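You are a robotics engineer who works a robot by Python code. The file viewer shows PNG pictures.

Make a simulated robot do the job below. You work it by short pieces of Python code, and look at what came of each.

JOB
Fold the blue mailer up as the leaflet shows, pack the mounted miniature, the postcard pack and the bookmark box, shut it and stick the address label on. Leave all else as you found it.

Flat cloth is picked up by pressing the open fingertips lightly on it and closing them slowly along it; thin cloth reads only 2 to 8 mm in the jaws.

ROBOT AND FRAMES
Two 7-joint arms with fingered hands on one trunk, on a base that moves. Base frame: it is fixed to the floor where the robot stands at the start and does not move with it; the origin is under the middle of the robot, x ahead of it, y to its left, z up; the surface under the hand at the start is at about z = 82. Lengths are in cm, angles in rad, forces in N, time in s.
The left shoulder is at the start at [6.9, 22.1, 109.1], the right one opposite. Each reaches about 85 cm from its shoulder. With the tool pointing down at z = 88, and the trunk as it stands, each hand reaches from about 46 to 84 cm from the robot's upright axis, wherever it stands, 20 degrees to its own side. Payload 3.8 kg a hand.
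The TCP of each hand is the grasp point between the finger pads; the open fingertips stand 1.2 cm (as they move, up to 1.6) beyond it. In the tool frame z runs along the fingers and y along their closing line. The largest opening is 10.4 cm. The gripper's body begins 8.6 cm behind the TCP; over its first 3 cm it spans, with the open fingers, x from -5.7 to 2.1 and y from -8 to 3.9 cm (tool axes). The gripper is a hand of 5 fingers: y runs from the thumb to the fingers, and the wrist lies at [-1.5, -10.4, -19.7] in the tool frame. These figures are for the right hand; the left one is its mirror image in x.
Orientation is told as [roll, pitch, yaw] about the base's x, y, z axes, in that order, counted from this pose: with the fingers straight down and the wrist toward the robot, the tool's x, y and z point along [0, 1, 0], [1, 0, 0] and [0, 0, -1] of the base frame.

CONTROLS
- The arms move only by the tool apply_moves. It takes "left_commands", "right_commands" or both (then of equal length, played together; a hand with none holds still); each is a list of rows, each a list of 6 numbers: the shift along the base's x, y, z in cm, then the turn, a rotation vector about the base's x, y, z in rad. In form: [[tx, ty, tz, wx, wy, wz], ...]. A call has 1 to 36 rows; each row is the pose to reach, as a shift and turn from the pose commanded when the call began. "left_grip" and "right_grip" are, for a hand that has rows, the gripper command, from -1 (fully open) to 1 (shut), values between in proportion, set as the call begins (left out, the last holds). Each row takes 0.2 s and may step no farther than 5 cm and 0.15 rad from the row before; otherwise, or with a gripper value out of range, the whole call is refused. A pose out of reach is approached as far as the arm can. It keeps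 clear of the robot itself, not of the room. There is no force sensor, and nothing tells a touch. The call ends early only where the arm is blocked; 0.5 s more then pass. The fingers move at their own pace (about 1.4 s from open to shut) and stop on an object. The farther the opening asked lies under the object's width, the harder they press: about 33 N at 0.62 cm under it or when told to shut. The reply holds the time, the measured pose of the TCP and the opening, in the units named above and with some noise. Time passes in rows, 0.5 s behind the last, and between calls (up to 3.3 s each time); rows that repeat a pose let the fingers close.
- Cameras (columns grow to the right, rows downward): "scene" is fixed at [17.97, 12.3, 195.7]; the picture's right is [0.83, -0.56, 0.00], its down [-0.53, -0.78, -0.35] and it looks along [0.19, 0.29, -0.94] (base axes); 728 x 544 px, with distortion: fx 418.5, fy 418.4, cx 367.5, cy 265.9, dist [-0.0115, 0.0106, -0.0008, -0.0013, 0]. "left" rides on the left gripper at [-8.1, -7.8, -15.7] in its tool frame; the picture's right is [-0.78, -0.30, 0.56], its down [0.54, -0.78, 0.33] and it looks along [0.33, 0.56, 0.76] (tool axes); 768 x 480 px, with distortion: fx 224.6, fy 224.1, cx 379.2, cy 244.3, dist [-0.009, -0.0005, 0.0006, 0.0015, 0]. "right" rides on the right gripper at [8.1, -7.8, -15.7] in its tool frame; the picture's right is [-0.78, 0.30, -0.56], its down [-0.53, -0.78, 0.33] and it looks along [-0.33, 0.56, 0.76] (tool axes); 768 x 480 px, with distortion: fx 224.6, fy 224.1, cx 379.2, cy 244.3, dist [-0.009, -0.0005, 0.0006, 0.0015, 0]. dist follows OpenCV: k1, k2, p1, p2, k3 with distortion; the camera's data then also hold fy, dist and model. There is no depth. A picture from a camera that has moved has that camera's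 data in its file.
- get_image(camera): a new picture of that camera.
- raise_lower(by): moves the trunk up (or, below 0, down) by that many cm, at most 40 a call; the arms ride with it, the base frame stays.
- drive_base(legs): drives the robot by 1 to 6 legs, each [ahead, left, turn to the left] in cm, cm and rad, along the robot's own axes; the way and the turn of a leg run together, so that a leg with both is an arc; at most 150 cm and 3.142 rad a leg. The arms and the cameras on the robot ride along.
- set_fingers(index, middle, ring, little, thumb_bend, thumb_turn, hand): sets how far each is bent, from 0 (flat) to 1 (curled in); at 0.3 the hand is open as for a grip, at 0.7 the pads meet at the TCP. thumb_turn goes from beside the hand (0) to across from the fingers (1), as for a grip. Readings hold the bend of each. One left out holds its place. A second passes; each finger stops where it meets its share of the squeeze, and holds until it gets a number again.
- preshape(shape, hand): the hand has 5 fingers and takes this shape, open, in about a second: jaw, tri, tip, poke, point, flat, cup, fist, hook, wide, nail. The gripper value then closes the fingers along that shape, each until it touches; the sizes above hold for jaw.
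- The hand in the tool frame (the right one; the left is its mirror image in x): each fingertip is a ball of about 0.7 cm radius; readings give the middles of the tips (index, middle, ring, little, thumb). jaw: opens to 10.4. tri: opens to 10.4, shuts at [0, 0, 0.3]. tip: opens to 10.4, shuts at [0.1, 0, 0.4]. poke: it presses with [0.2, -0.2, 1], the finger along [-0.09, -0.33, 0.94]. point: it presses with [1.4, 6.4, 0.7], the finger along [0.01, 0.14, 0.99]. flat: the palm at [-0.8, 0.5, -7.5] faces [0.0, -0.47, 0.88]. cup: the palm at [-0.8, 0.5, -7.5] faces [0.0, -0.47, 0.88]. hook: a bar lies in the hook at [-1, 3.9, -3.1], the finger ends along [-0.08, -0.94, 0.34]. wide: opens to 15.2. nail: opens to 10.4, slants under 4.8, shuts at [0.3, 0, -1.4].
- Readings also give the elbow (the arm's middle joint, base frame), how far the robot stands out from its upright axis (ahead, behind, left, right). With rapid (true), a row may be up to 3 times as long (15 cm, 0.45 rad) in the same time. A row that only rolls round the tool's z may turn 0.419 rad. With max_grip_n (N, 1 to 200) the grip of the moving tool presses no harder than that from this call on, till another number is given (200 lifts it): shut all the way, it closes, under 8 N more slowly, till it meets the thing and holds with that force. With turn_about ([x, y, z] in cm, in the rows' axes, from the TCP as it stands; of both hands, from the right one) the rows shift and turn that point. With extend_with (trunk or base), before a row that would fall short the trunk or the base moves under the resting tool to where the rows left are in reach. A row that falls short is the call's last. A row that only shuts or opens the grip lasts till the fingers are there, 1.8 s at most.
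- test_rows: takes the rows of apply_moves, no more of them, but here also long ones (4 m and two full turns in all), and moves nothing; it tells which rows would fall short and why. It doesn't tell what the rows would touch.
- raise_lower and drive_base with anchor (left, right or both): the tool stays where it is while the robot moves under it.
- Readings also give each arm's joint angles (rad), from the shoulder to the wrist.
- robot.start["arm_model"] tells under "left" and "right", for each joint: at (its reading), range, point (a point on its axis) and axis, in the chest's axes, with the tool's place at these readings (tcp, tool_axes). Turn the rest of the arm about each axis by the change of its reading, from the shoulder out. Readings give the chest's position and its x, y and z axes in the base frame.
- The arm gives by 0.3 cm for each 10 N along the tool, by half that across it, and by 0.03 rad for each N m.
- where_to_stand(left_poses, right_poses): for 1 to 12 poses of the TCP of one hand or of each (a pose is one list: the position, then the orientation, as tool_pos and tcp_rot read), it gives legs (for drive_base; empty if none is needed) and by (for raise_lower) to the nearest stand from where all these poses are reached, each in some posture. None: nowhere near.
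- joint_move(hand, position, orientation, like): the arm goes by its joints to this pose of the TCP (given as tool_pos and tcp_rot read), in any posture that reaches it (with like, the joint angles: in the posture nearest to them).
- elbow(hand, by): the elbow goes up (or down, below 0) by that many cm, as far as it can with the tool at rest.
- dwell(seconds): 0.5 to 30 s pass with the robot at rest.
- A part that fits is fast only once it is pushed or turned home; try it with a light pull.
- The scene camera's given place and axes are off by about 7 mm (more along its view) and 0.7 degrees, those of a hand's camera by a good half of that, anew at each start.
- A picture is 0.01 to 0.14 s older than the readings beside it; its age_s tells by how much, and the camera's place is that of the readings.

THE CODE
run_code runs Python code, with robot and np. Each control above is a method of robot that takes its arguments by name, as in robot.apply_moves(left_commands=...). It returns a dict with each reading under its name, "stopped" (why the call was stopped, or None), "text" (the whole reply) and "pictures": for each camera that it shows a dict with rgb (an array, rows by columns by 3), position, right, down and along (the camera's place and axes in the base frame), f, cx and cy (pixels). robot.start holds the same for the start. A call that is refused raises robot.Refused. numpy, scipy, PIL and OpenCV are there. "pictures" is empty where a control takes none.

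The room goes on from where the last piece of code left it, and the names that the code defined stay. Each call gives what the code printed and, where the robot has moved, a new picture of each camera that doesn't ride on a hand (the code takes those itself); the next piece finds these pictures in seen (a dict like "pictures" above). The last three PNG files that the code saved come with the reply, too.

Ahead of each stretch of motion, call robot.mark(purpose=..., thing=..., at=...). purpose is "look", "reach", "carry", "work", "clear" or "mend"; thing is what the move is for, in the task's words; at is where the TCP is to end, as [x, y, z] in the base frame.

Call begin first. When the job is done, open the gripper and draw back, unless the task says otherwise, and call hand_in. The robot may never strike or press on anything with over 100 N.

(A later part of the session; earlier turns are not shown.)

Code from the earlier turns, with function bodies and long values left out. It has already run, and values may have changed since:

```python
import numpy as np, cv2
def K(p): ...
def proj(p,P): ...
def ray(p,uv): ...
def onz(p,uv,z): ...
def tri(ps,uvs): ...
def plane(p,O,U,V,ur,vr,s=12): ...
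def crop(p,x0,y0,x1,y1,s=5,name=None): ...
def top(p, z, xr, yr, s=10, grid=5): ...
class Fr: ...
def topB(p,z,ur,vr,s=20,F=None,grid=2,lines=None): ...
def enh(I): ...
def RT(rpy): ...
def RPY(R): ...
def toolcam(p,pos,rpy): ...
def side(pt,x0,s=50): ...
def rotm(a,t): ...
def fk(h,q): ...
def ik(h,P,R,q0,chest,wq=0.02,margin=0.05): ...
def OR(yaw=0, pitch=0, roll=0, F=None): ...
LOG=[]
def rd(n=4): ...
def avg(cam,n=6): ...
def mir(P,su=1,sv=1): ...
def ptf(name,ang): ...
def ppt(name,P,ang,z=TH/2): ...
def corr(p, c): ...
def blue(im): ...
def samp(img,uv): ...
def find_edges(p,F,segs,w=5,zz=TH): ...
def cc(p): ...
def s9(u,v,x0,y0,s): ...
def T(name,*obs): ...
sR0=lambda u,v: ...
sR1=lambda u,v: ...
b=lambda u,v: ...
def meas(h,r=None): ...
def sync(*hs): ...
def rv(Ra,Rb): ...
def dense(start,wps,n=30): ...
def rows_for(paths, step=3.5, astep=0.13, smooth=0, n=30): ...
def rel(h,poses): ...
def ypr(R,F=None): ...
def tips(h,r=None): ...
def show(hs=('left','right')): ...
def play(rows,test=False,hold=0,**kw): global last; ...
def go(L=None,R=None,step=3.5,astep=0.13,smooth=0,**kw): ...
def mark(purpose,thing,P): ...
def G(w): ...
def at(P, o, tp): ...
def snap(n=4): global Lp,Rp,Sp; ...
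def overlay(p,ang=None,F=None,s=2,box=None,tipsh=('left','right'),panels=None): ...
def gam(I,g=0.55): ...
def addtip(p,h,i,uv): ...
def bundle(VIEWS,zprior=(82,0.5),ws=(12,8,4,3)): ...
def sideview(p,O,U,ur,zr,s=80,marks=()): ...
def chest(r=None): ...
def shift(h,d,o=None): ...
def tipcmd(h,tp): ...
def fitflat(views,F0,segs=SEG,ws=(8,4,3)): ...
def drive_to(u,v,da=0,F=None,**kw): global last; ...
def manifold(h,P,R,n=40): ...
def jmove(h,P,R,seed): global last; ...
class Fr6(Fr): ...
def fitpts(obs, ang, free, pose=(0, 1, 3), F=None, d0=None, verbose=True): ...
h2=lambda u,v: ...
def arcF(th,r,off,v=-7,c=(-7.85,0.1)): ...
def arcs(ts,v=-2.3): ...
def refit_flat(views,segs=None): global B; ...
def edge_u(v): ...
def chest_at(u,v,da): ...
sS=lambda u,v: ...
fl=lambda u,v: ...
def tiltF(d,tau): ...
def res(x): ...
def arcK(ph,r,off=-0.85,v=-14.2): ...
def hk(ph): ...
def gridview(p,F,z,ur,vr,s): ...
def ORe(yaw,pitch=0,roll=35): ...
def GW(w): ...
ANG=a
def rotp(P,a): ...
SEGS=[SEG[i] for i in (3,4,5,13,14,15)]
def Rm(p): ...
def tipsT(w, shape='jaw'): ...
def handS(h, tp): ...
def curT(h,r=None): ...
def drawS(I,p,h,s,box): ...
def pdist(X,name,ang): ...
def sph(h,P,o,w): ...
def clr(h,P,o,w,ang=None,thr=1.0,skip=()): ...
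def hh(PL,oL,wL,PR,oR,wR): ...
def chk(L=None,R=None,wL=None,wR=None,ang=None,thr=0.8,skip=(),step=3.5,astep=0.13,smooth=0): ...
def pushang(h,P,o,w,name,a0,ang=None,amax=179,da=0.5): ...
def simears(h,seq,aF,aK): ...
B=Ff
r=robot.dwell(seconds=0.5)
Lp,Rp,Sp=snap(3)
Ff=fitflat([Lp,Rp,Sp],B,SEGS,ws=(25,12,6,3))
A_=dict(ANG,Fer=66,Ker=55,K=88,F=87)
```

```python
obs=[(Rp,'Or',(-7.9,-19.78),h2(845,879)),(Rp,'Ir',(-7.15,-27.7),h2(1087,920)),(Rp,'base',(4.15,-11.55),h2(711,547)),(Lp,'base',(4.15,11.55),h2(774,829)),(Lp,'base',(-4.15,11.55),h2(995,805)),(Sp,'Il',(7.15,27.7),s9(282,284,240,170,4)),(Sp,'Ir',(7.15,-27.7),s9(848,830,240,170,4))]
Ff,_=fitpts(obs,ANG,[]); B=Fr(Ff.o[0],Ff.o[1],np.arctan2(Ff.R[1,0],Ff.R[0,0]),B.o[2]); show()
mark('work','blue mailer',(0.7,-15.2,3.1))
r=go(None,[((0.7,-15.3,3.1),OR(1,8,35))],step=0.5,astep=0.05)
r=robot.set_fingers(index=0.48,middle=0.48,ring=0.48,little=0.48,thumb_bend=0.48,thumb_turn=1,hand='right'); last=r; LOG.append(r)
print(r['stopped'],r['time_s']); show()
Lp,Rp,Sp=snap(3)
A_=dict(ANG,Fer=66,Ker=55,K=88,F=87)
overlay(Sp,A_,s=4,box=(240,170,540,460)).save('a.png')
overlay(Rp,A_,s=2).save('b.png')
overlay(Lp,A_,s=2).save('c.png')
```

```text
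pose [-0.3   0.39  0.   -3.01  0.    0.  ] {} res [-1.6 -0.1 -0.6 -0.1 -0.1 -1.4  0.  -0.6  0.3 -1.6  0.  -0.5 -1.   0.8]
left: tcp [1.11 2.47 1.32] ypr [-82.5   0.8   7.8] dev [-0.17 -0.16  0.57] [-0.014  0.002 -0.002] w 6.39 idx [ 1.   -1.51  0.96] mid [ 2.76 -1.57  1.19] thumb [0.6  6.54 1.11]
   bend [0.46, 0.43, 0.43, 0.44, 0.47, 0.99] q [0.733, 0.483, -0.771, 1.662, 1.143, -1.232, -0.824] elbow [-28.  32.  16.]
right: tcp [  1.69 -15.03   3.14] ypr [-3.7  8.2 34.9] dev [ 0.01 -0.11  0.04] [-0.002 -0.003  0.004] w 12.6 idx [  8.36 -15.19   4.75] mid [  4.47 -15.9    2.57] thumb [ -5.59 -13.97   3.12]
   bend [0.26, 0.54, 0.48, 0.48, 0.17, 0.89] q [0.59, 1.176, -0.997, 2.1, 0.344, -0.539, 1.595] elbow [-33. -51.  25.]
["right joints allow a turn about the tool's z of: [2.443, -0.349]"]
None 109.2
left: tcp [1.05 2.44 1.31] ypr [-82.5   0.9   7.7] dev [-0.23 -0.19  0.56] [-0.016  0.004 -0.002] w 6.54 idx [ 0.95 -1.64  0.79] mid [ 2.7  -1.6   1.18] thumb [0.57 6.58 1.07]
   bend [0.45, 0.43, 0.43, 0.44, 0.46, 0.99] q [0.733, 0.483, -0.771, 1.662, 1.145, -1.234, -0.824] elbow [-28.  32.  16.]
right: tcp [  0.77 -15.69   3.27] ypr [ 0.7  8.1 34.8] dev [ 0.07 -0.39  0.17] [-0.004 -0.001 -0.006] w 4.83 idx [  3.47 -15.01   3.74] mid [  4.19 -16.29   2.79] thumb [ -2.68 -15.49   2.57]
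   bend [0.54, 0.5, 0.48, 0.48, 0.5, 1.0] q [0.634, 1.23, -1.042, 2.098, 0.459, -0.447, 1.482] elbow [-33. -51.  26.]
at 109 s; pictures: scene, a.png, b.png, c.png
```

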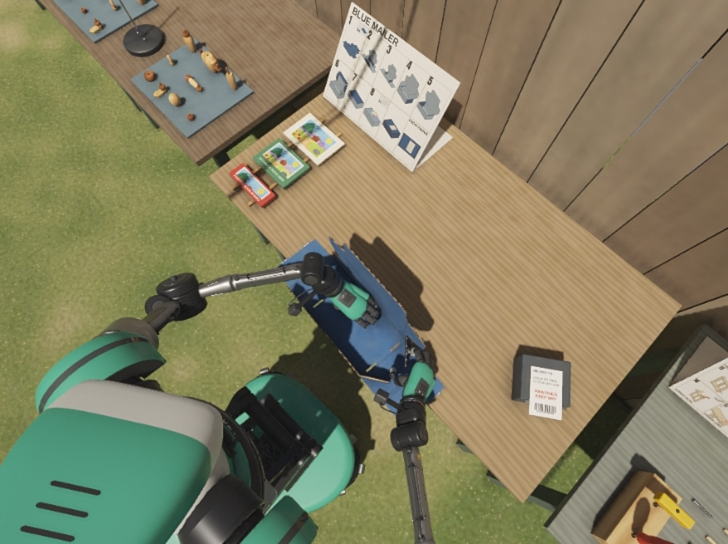

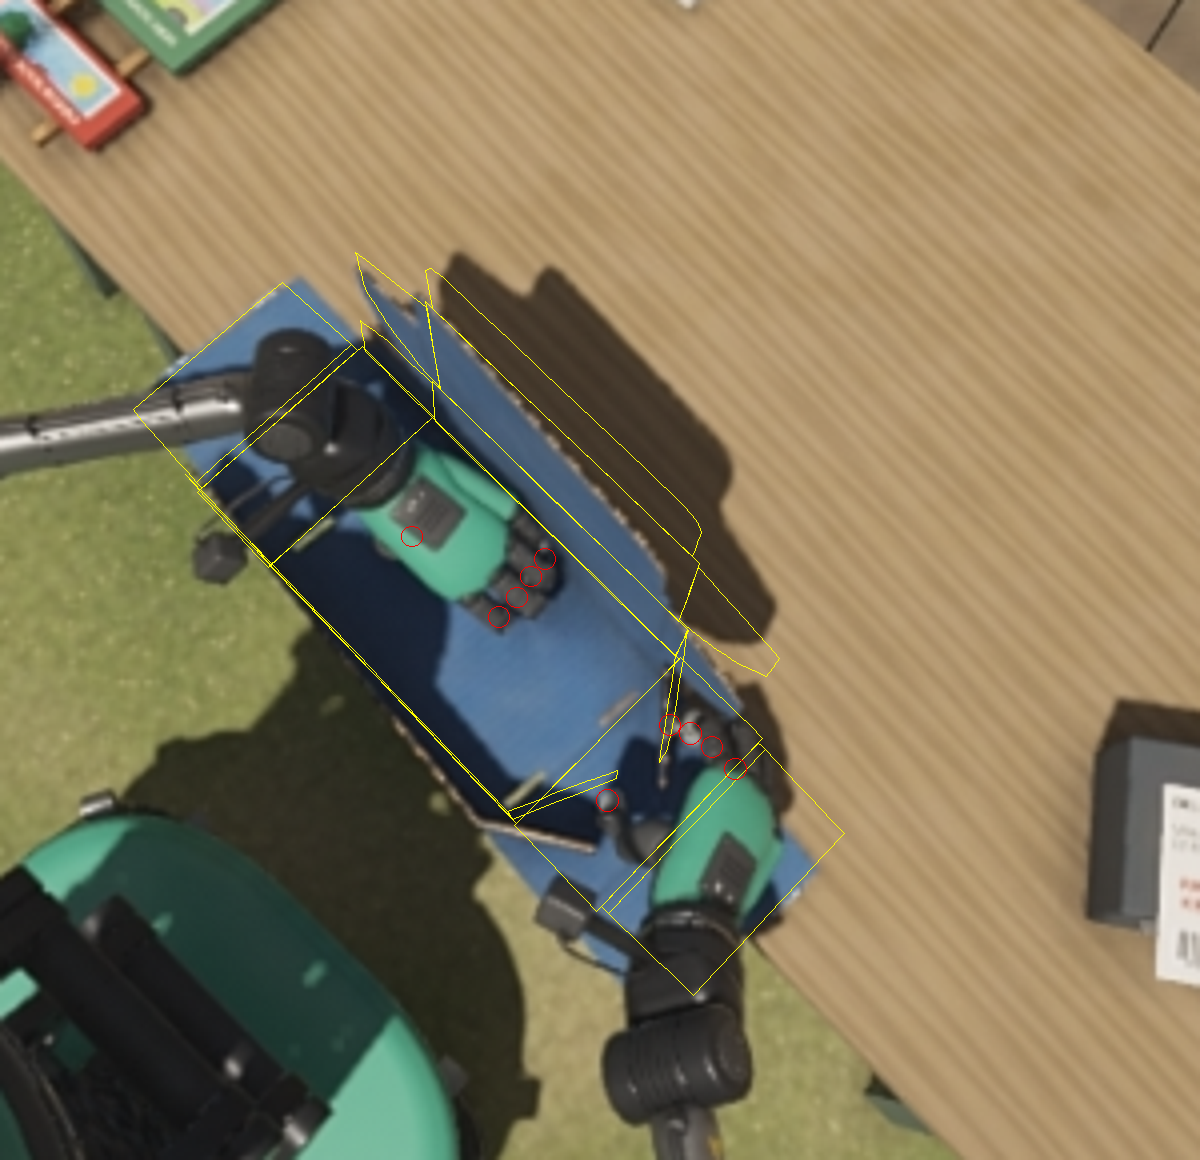

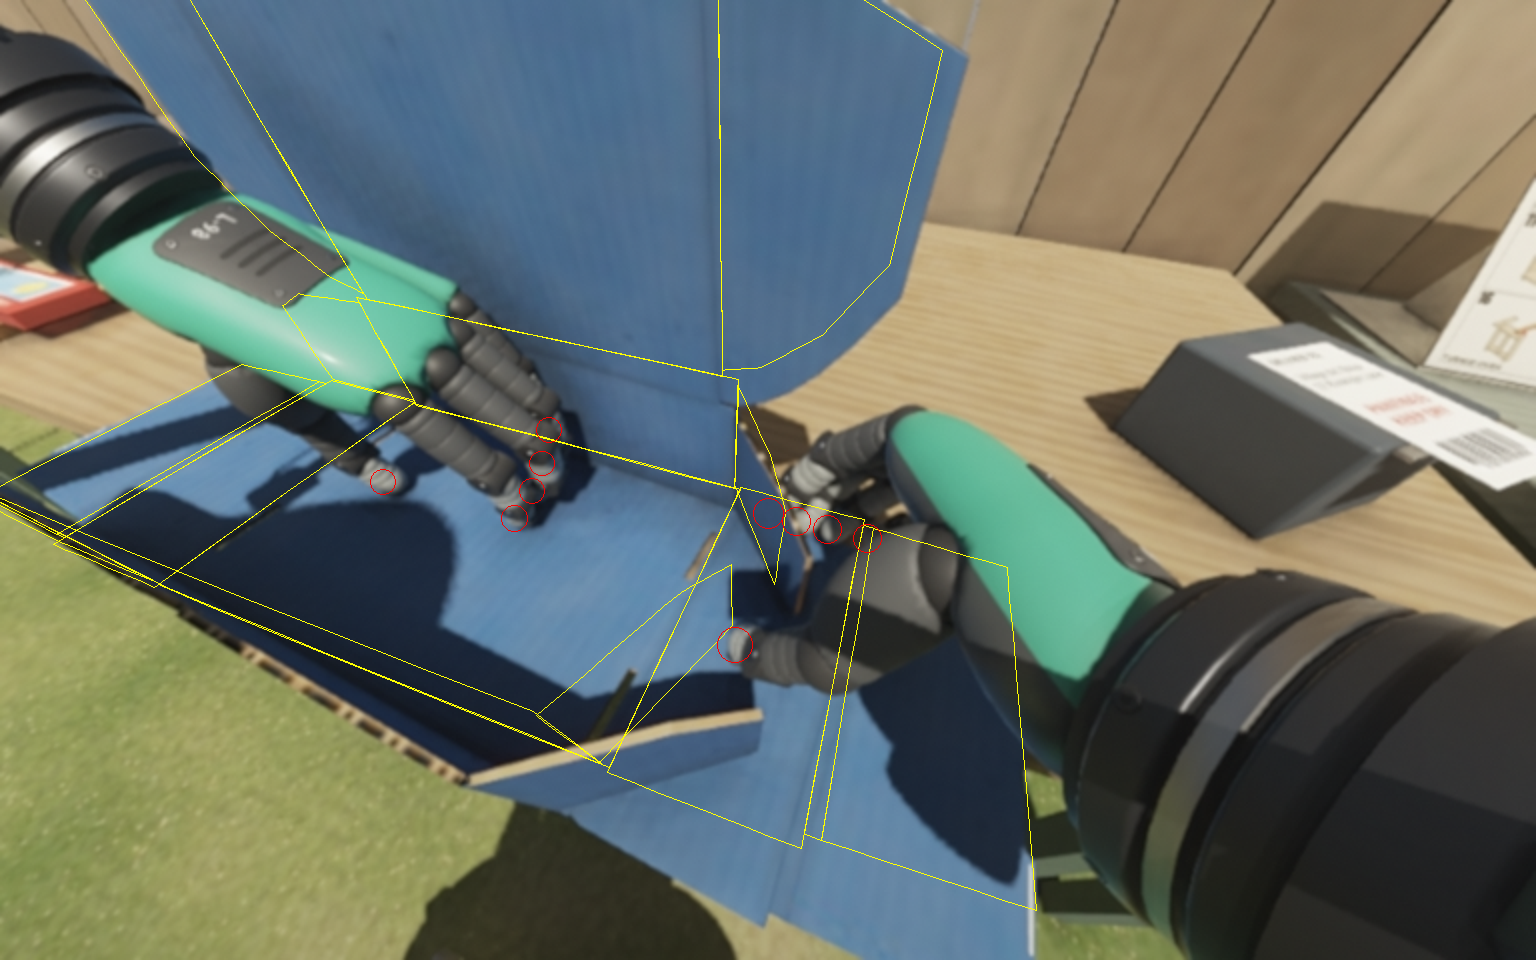

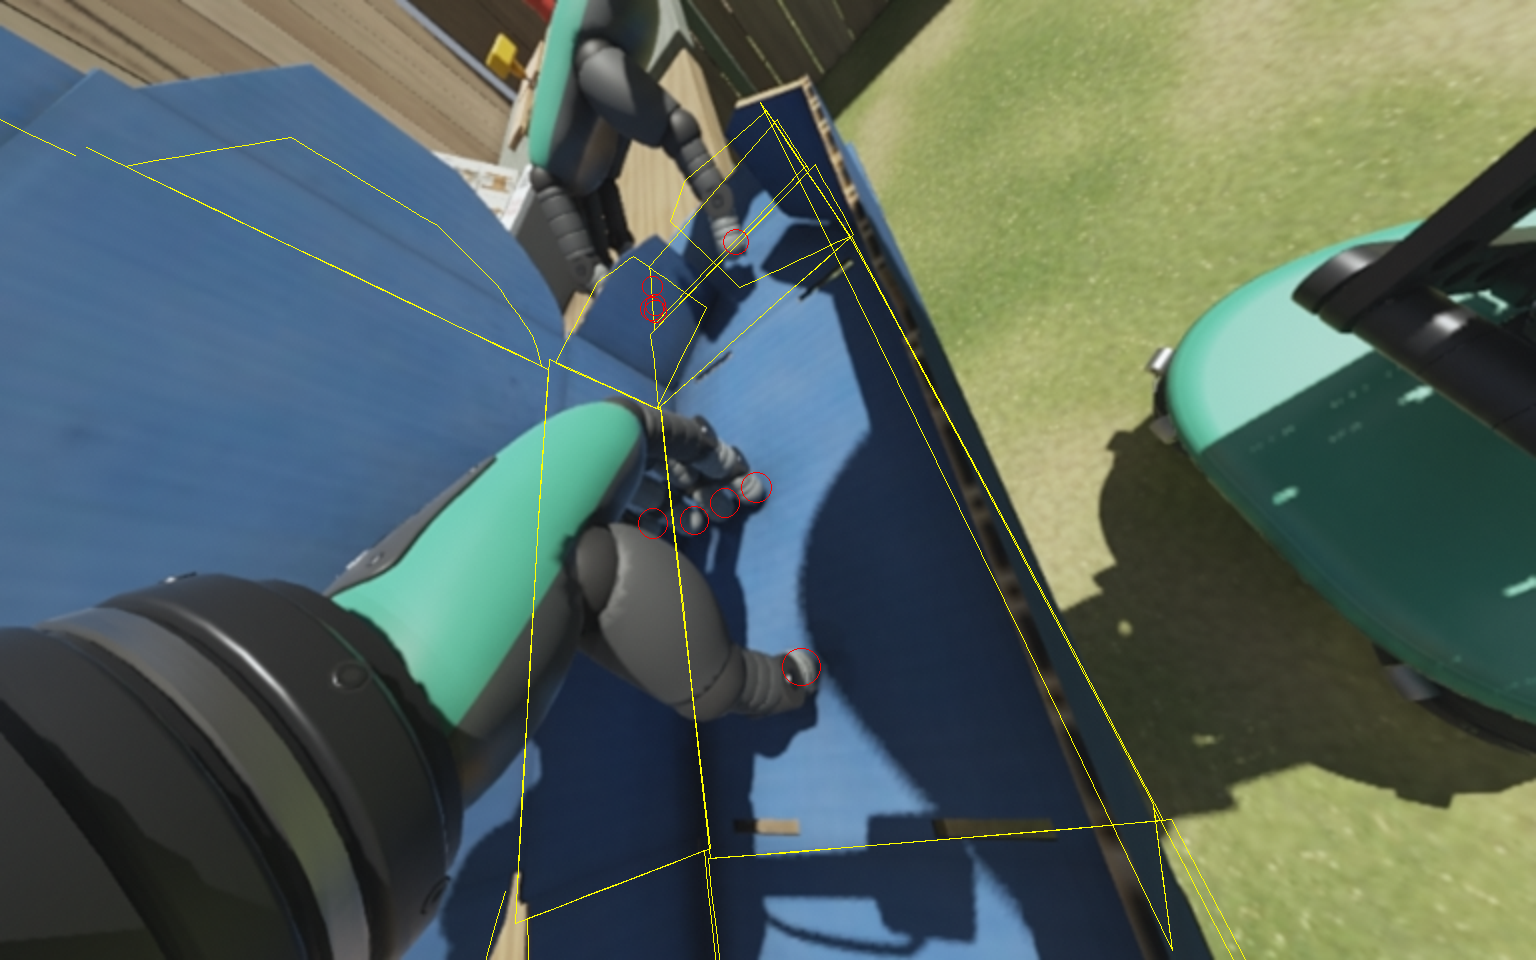

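```python
def setB(Ff):
    global B
    B=Fr(Ff.o[0],Ff.o[1],np.arctan2(Ff.R[1,0],Ff.R[0,0]),B.o[2])
sS4=lambda u,v:s9(u,v,240,170,4)
obs=[(Rp,'Or',(-7.9,-19.78),h2(765,927)),(Rp,'base',(4.15,-11.55),h2(700,556)),(Lp,'base',(4.15,11.55),h2(767,827)),(Lp,'base',(-4.15,11.55),h2(995,830)),(Lp,'base',(4.15,-11.55),h2(713,366)),(Lp,'base',(-4.15,-11.55),h2(826,281)),(Sp,'Il',(7.15,27.7),sS4(299,276)),(Sp,'Ir',(7.15,-27.7),sS4(820,868))]
Ff,_=fitpts(obs,ANG,[]); setB(Ff); show()
obs=[(Rp,'Dr',(21.7,-17.6),h2(902,298)),(Rp,'Dr',(27.4,-17.6),h2(968,60)),(Rp,'F',(-15.35,-11.88),h2(468,781)),(Rp,'Fer',(-13.55,-19.2),h2(761,714)),(Lp,'Ker',(13.55,-19.2),h2(656,234)),(Rp,'Ker',(13.55,-19.2),h2(808,563)),(Lp,'Dr',(27.4,-17.6),h2(310,65)),(Lp,'K',(15.35,-11.88),h2(566,338))]
_,A_=fitpts(obs,ANG,['F','K','L','Fer','Ker'],pose=())
print([round(edge_u(v),1) for v in (-27,-12,0,12,27)])
overlay(Rp,A_,s=2).save('b.png')
```

```text
pose [-0.69  0.17  0.   -4.67  0.    0.  ] {} res [-3.4 -1.8 -0.4 -0.9  0.5 -0.7  0.2 -1.3  0.6 -0.2 -0.  -1.5  0.8 -0.7 -0.7  0.5]
left: tcp [1.55 2.41 1.31] ypr [-77.8   0.9   7.7] dev [-0.21 -0.21  0.56] [-0.016  0.002 -0.002] w 6.54 idx [ 1.78 -1.68  0.79] mid [ 3.53 -1.49  1.18] thumb [0.74 6.49 1.07]
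   bend [0.45, 0.43, 0.43, 0.44, 0.46, 0.99] q [0.733, 0.483, -0.771, 1.662, 1.145, -1.234, -0.824] elbow [-30.  29.  16.]
right: tcp [  2.75 -15.69   3.27] ypr [ 5.3  8.1 34.8] dev [ 0.1  -0.38  0.17] [-0.004 -0.002 -0.006] w 4.83 idx [  5.39 -14.79   3.74] mid [  6.2  -16.01   2.79] thumb [ -0.7  -15.77   2.57]
   bend [0.54, 0.5, 0.48, 0.48, 0.5, 1.0] q [0.634, 1.23, -1.042, 2.098, 0.459, -0.447, 1.482] elbow [-28. -54.  26.]
pose [0. 0. 0. 0. 0. 0.] {'F': 86.4, 'K': 92.7, 'L': 0.1, 'Fer': 35.8, 'Ker': 41.8} res [-5.9  1.2 -7.  -1.1 -6.  -3.9 -1.9  0.3 -0.7 -2.  -1.  -4.9  0.7  1.3  2.5 -5. ]
[1.2, 0.1, -0.8, -1.6, -2.7]
at 109 s; pictures: b.png
```

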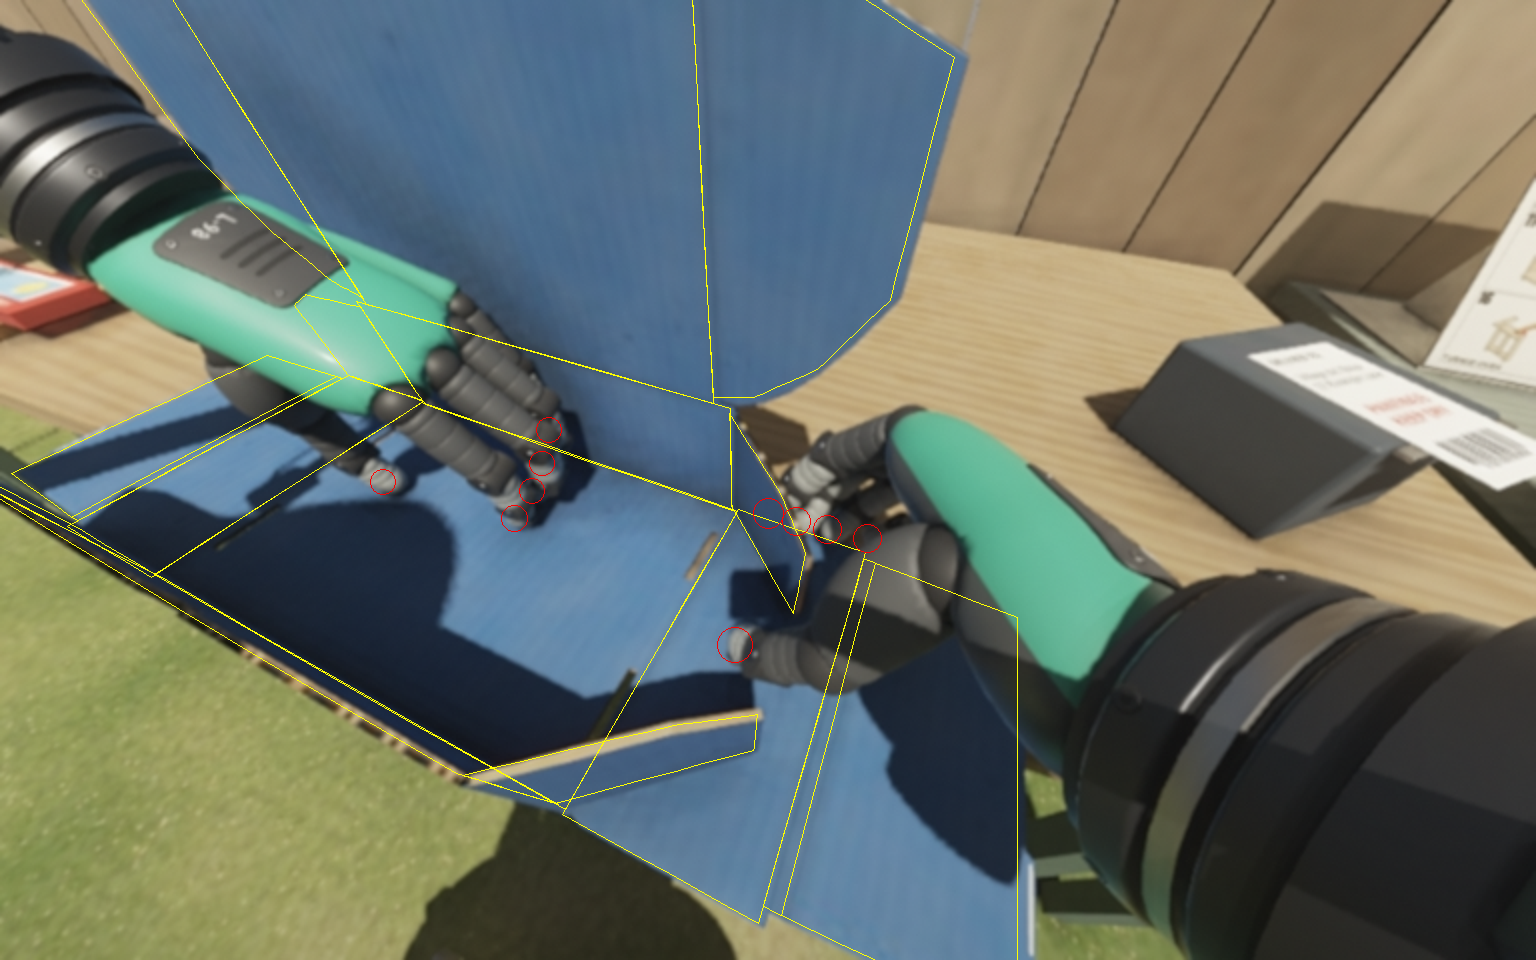

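```python
ANG.update(F=86.4,K=88,L=2,Fer=35,Ker=45)
ixR=np.array([0.6,2.9,0.4]); print(curT('right'))
ixR=curT('right')[0]; print(tipcmd('right',ixR))
Rw=[at((4.75,-13.7,3.6),OR(3,8,35),ixR),at((4.15,-12.3,3.6),OR(1,8,35),ixR),at((3.75,-11.3,3.6),OR(0,8,35),ixR)]
for P,o in Rw: print(np.round(P,2),pushang('right',P,o,curT('right'),'Ker',45),clr('right',P,o,curT('right'),thr=0.8,skip=('Ker',)))
mark('work','blue mailer',Rw[-1][0])
r=go([shift('left',[0,0,-0.25])],None)
r=go(None,Rw,step=0.7)
show()
Lp,Rp,Sp=snap(3)
A_=dict(ANG,Ker=108)
overlay(Sp,A_,s=4,box=(240,170,540,460)).save('a.png')
overlay(Rp,A_,s=2).save('b.png')
overlay(Lp,A_,s=2).save('c.png')
```

```text
[[ 0.58  2.75  0.3 ]
 [-1.07  3.31  0.42]
 [-2.68  3.68 -0.04]
 [-4.32  3.72 -1.25]
 [ 0.08 -3.51  0.31]]
[  5.279 -14.395   3.569]
[  2.08 -14.49   3.13] (73.5, ('IDXtip', array([ 11.2, -15.4]))) ['Fer:thumb -0.06']
[  1.45 -12.99   3.13] (96.5, ('IDXtip', array([ 11.2, -15.5]))) ['Fer:thumb 0.18']
[  1.04 -11.95   3.13] (110.0, ('IDXtip', array([ 11.2, -16. ]))) ['Fer:thumb 0.17']
["left joints allow a turn about the tool's z of: [2.443, -2.443]"]
["right joints allow a turn about the tool's z of: [2.094, -5.76]"]
left: tcp [1.58 2.45 1.3 ] ypr [-77.9   0.8   7.9] dev [-0.18 -0.16  0.8 ] [-0.014 -0.001 -0.003] w 6.53 idx [ 1.8  -1.75  0.9 ] mid [ 3.55 -1.44  1.17] thumb [0.77 6.54 1.07]
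   bend [0.44, 0.43, 0.43, 0.44, 0.46, 0.99] q [0.737, 0.483, -0.771, 1.663, 1.143, -1.234, -0.82] elbow [-30.  29.  16.]
right: tcp [  0.99 -12.09   3.19] ypr [ 0.1  8.2 35. ] dev [-0.05 -0.14  0.06] [-0.001 -0.003  0.001] w 5.51 idx [  4.38 -11.56   3.77] mid [  4.4  -12.72   2.71] thumb [ -2.48 -11.92   2.43]
   bend [0.5, 0.5, 0.48, 0.48, 0.49, 1.0] q [0.557, 1.122, -1.004, 2.185, 0.209, -0.661, 1.693] elbow [-28. -52.  23.]
at 113 s; pictures: scene, a.png, b.png, c.png
```

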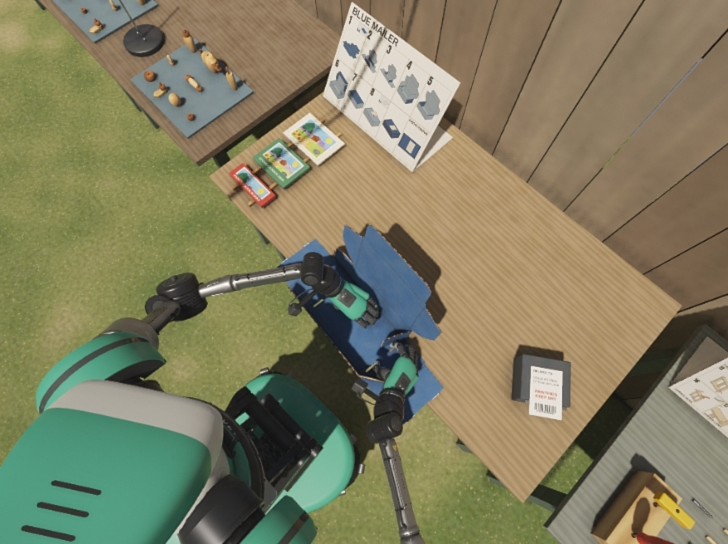

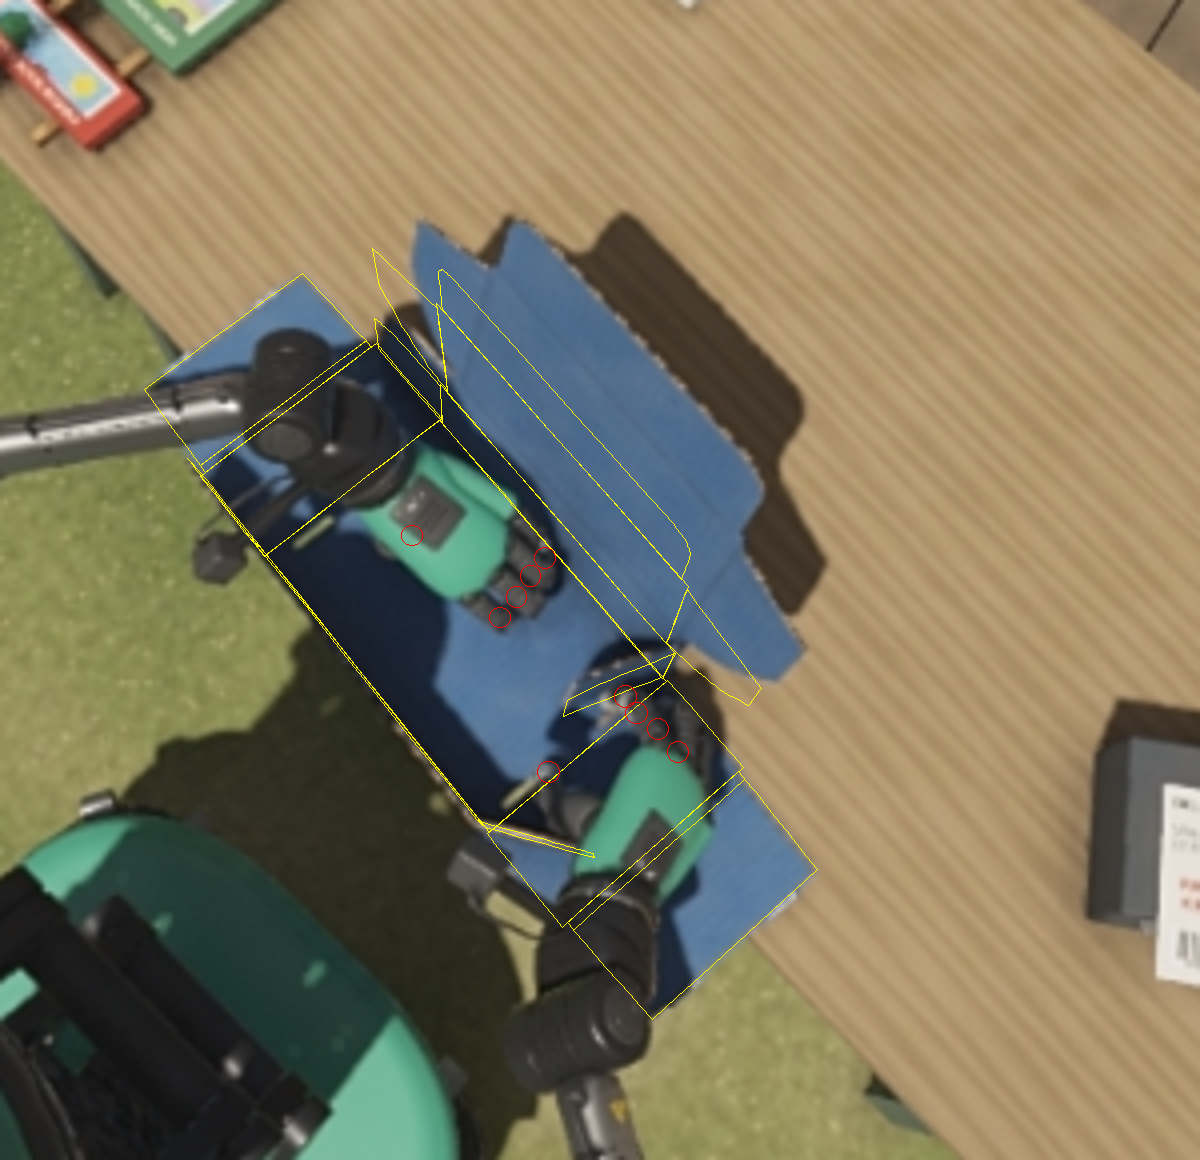

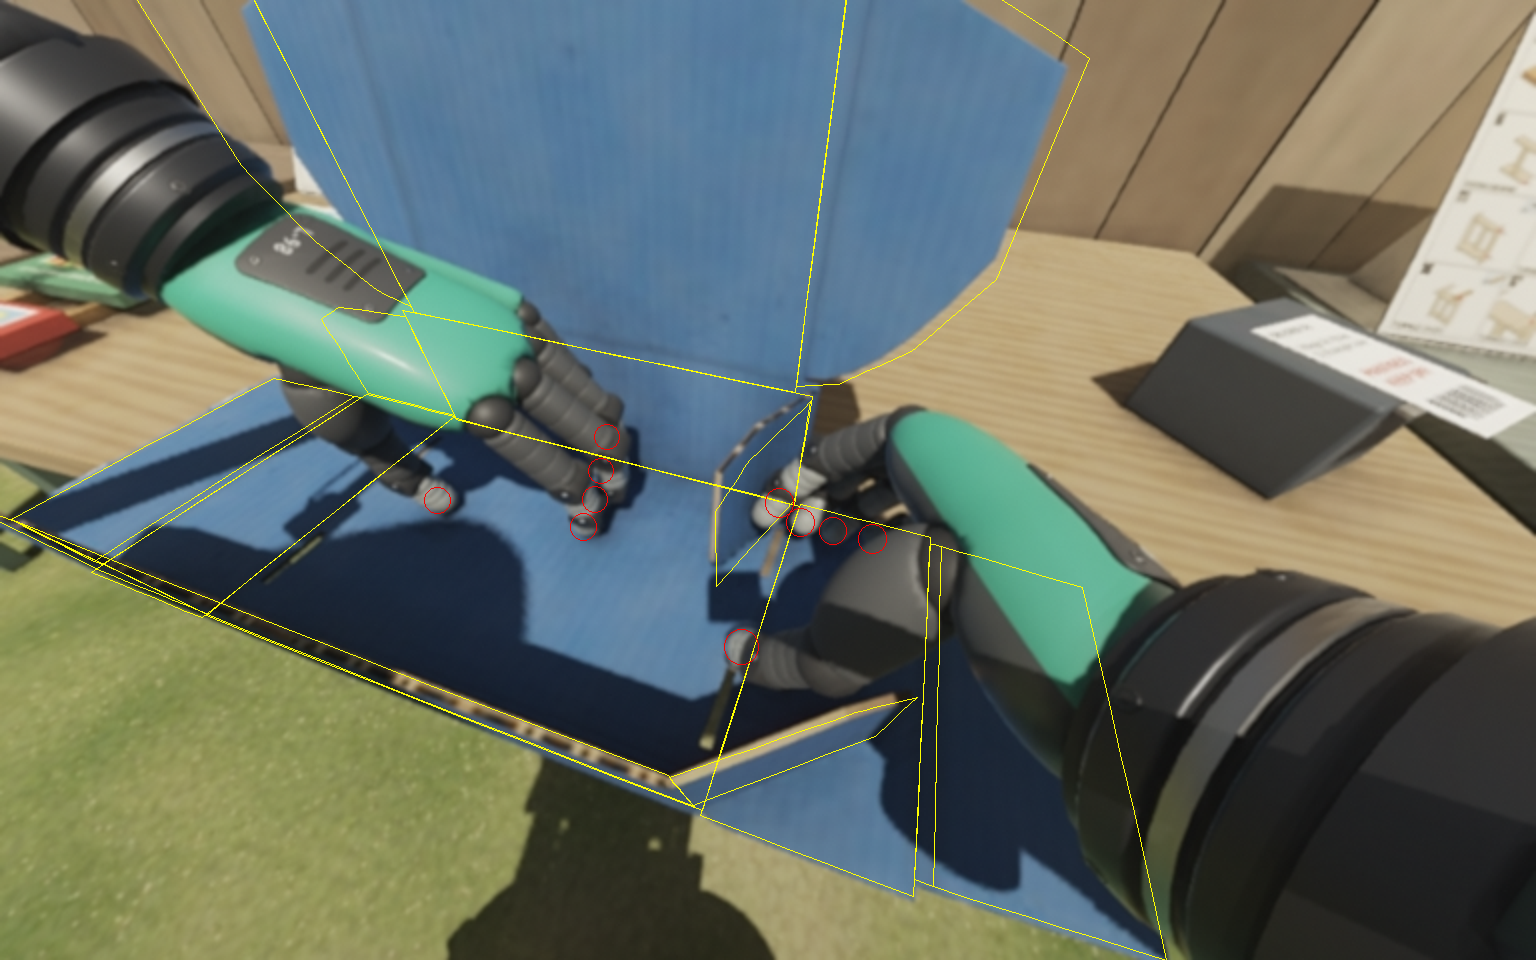

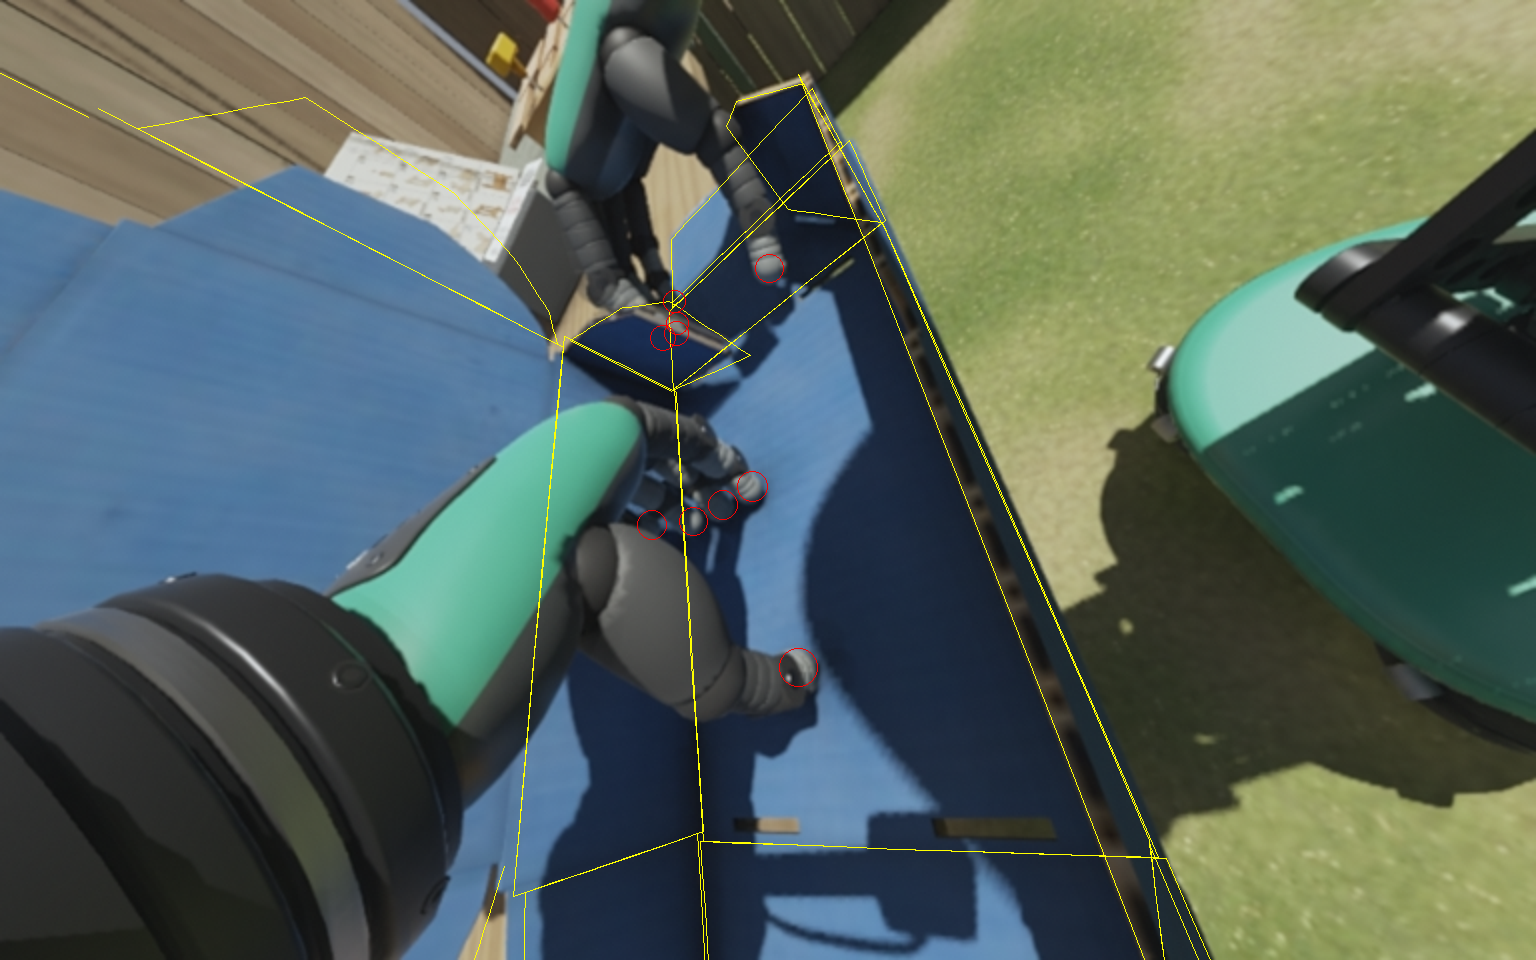

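```python
TR=curT('right'); print(TR)
ANG.update(Ker=68)
o=OR(-3,8,35)
Rw=[((2.0,-15,3.15),OR(1,8,35)),((1.8,-19.6,3.15),OR(0,8,35)),((-1.6,-20,3.15),o),((-1.7,-17.8,3.15),o)]
chk(None,Rw,wR=TR,step=2,smooth=6,skip=())
seq=[((-1.7,-17.8,3.15),(-3,8,35)),((-0.6,-16.1,3.15),(-4,8,35)),((0.1,-14.6,3.15),(-5,8,35)),((0.1,-12.8,3.15),(-5,8,35)),((0,-10.5,3.15),(-5,8,35)),((-0.1,-8.6,3.15),(-4,8,35))]
simears('right',[(P,y,TR) for P,y in seq],35,68) if False else None
aF,aK=35,68
for P,y in seq:
    aF,wF=pushang('right',P,OR(*y),TR,'Fer',aF); aK,wK=pushang('right',P,OR(*y),TR,'Ker',aK); print(P,aF,wF,aK,wK,hh(*shift('left',[0,0,0]),curT('left'),P,OR(*y),TR))
print(clr('left',B.l(meas('left')[0]),meas('left')[1],curT('left'),dict(ANG,Fer=143,Ker=143),2))
```

```text
[[ 0.48  3.44  0.22]
 [-1.07  3.31  0.42]
 [-2.79  3.68 -0.01]
 [-4.32  3.72 -1.25]
 [-0.01 -3.54  0.31]]
 0 R[  1.6 -13.7   3.1]  ['Fer:thumb -0.11', 'Ker:IDXtip -0.74']   
 1 R[  2.  -15.5   3.1]  ['Fer:thumb -0.30']   
 2 R[  1.9 -17.3   3.2]  ['Fer:thumb 0.41']   
 3 R[  1.7 -19.2   3.2]  []   
 4 R[  0.1 -19.8   3.2]  []   
 5 R[ -1.6 -19.6   3.2]  []   
 6 R[ -1.7 -17.8   3.2]  ['Fer:THUMBtip 0.12']   
right [-0.06  1.18 -0.42  2.29  0.23 -0.6   1.58]
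(-1.7, -17.8, 3.15) 35 None 68 None (np.float64(13.0), 'idx', 'IDXtip')
(-0.6, -16.1, 3.15) 54.5 ('THUMBtip', array([ -9.9, -17.2])) 68 None (np.float64(11.4), 'idx', 'IDXtip')
(0.1, -14.6, 3.15) 73.5 ('THUMBtip', array([ -9.8, -16.9])) 70.0 ('IDXtip', array([ 11.3, -16.8])) (np.float64(10.1), 'idx', 'IDXtip')
(0.1, -12.8, 3.15) 95.0 ('THUMBtip', array([ -9.8, -16.4])) 92.0 ('IDXtip', array([ 11.3, -16.2])) (np.float64(8.3), 'idx', 'IDXtip')
(0, -10.5, 3.15) 123.0 ('THUMBtip', array([ -9.8, -16.6])) 120.0 ('IDXtip', array([ 11.3, -16.5])) (np.float64(6.0), 'idx', 'IDXtip')
(-0.1, -8.6, 3.15) 140.5 ('thumb', array([-11.6, -16. ])) 138.0 ('idx', array([ 12.8, -16.4])) (np.float64(4.1), 'idx', 'IDXtip')
['base:IDXtip 0.02', 'K:lit 0.59', 'L:lit 0.86', 'z:IDXtip 0.30']
at 113 s; pictures: none, as the robot has not moved
```

```python
Rw=[((2.5,-15,3.15),OR(1,8,35)),((2.2,-19.6,3.15),OR(0,8,35)),((-1.6,-20,3.15),o),((-1.75,-17.9,3.15),o)]
mark('reach','blue mailer',Rw[-1][0])
r=go(None,Rw,step=2,smooth=6)
Rw=[(P,OR(*y)) for P,y in seq[1:]]
mark('work','blue mailer',Rw[-1][0])
r=go(None,Rw,step=0.9,smooth=6)
show()
Lp,Rp,Sp=snap(3)
A_=dict(ANG,Ker=138,Fer=140,K=83,F=83)
overlay(Sp,A_,s=4,box=(240,170,540,460)).save('a.png')
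overlay(Rp,A_,s=2).save('b.png')
overlay(Lp,A_,s=2).save('c.png')
```

```text
["right joints allow a turn about the tool's z of: [2.094, -5.76]"]
["right joints allow a turn about the tool's z of: [1.92, -5.76]"]
left: tcp [1.6  2.45 1.3 ] ypr [-77.9   0.8   7.9] dev [-0.16 -0.16  0.8 ] [-0.014 -0.001 -0.003] w 6.54 idx [ 1.82 -1.75  0.9 ] mid [ 3.57 -1.44  1.17] thumb [0.79 6.54 1.07]
   bend [0.44, 0.43, 0.43, 0.44, 0.46, 0.99] q [0.737, 0.485, -0.77, 1.665, 1.143, -1.236, -0.82] elbow [-29.  30.  15.]
right: tcp [-0.16 -8.7   3.22] ypr [-4.1  8.  35.1] dev [-0.06 -0.1   0.07] [ 0.002 -0.001 -0.002] w 5.46 idx [ 3.27 -8.14  3.86] mid [ 3.2  -9.58  2.73] thumb [-3.41 -8.67  2.36]
   bend [0.49, 0.5, 0.48, 0.48, 0.5, 1.0] q [0.522, 0.986, -0.998, 2.22, 0.089, -0.855, 1.754] elbow [-27. -50.  20.]
at 118 s; pictures: scene, a.png, b.png, c.png
```

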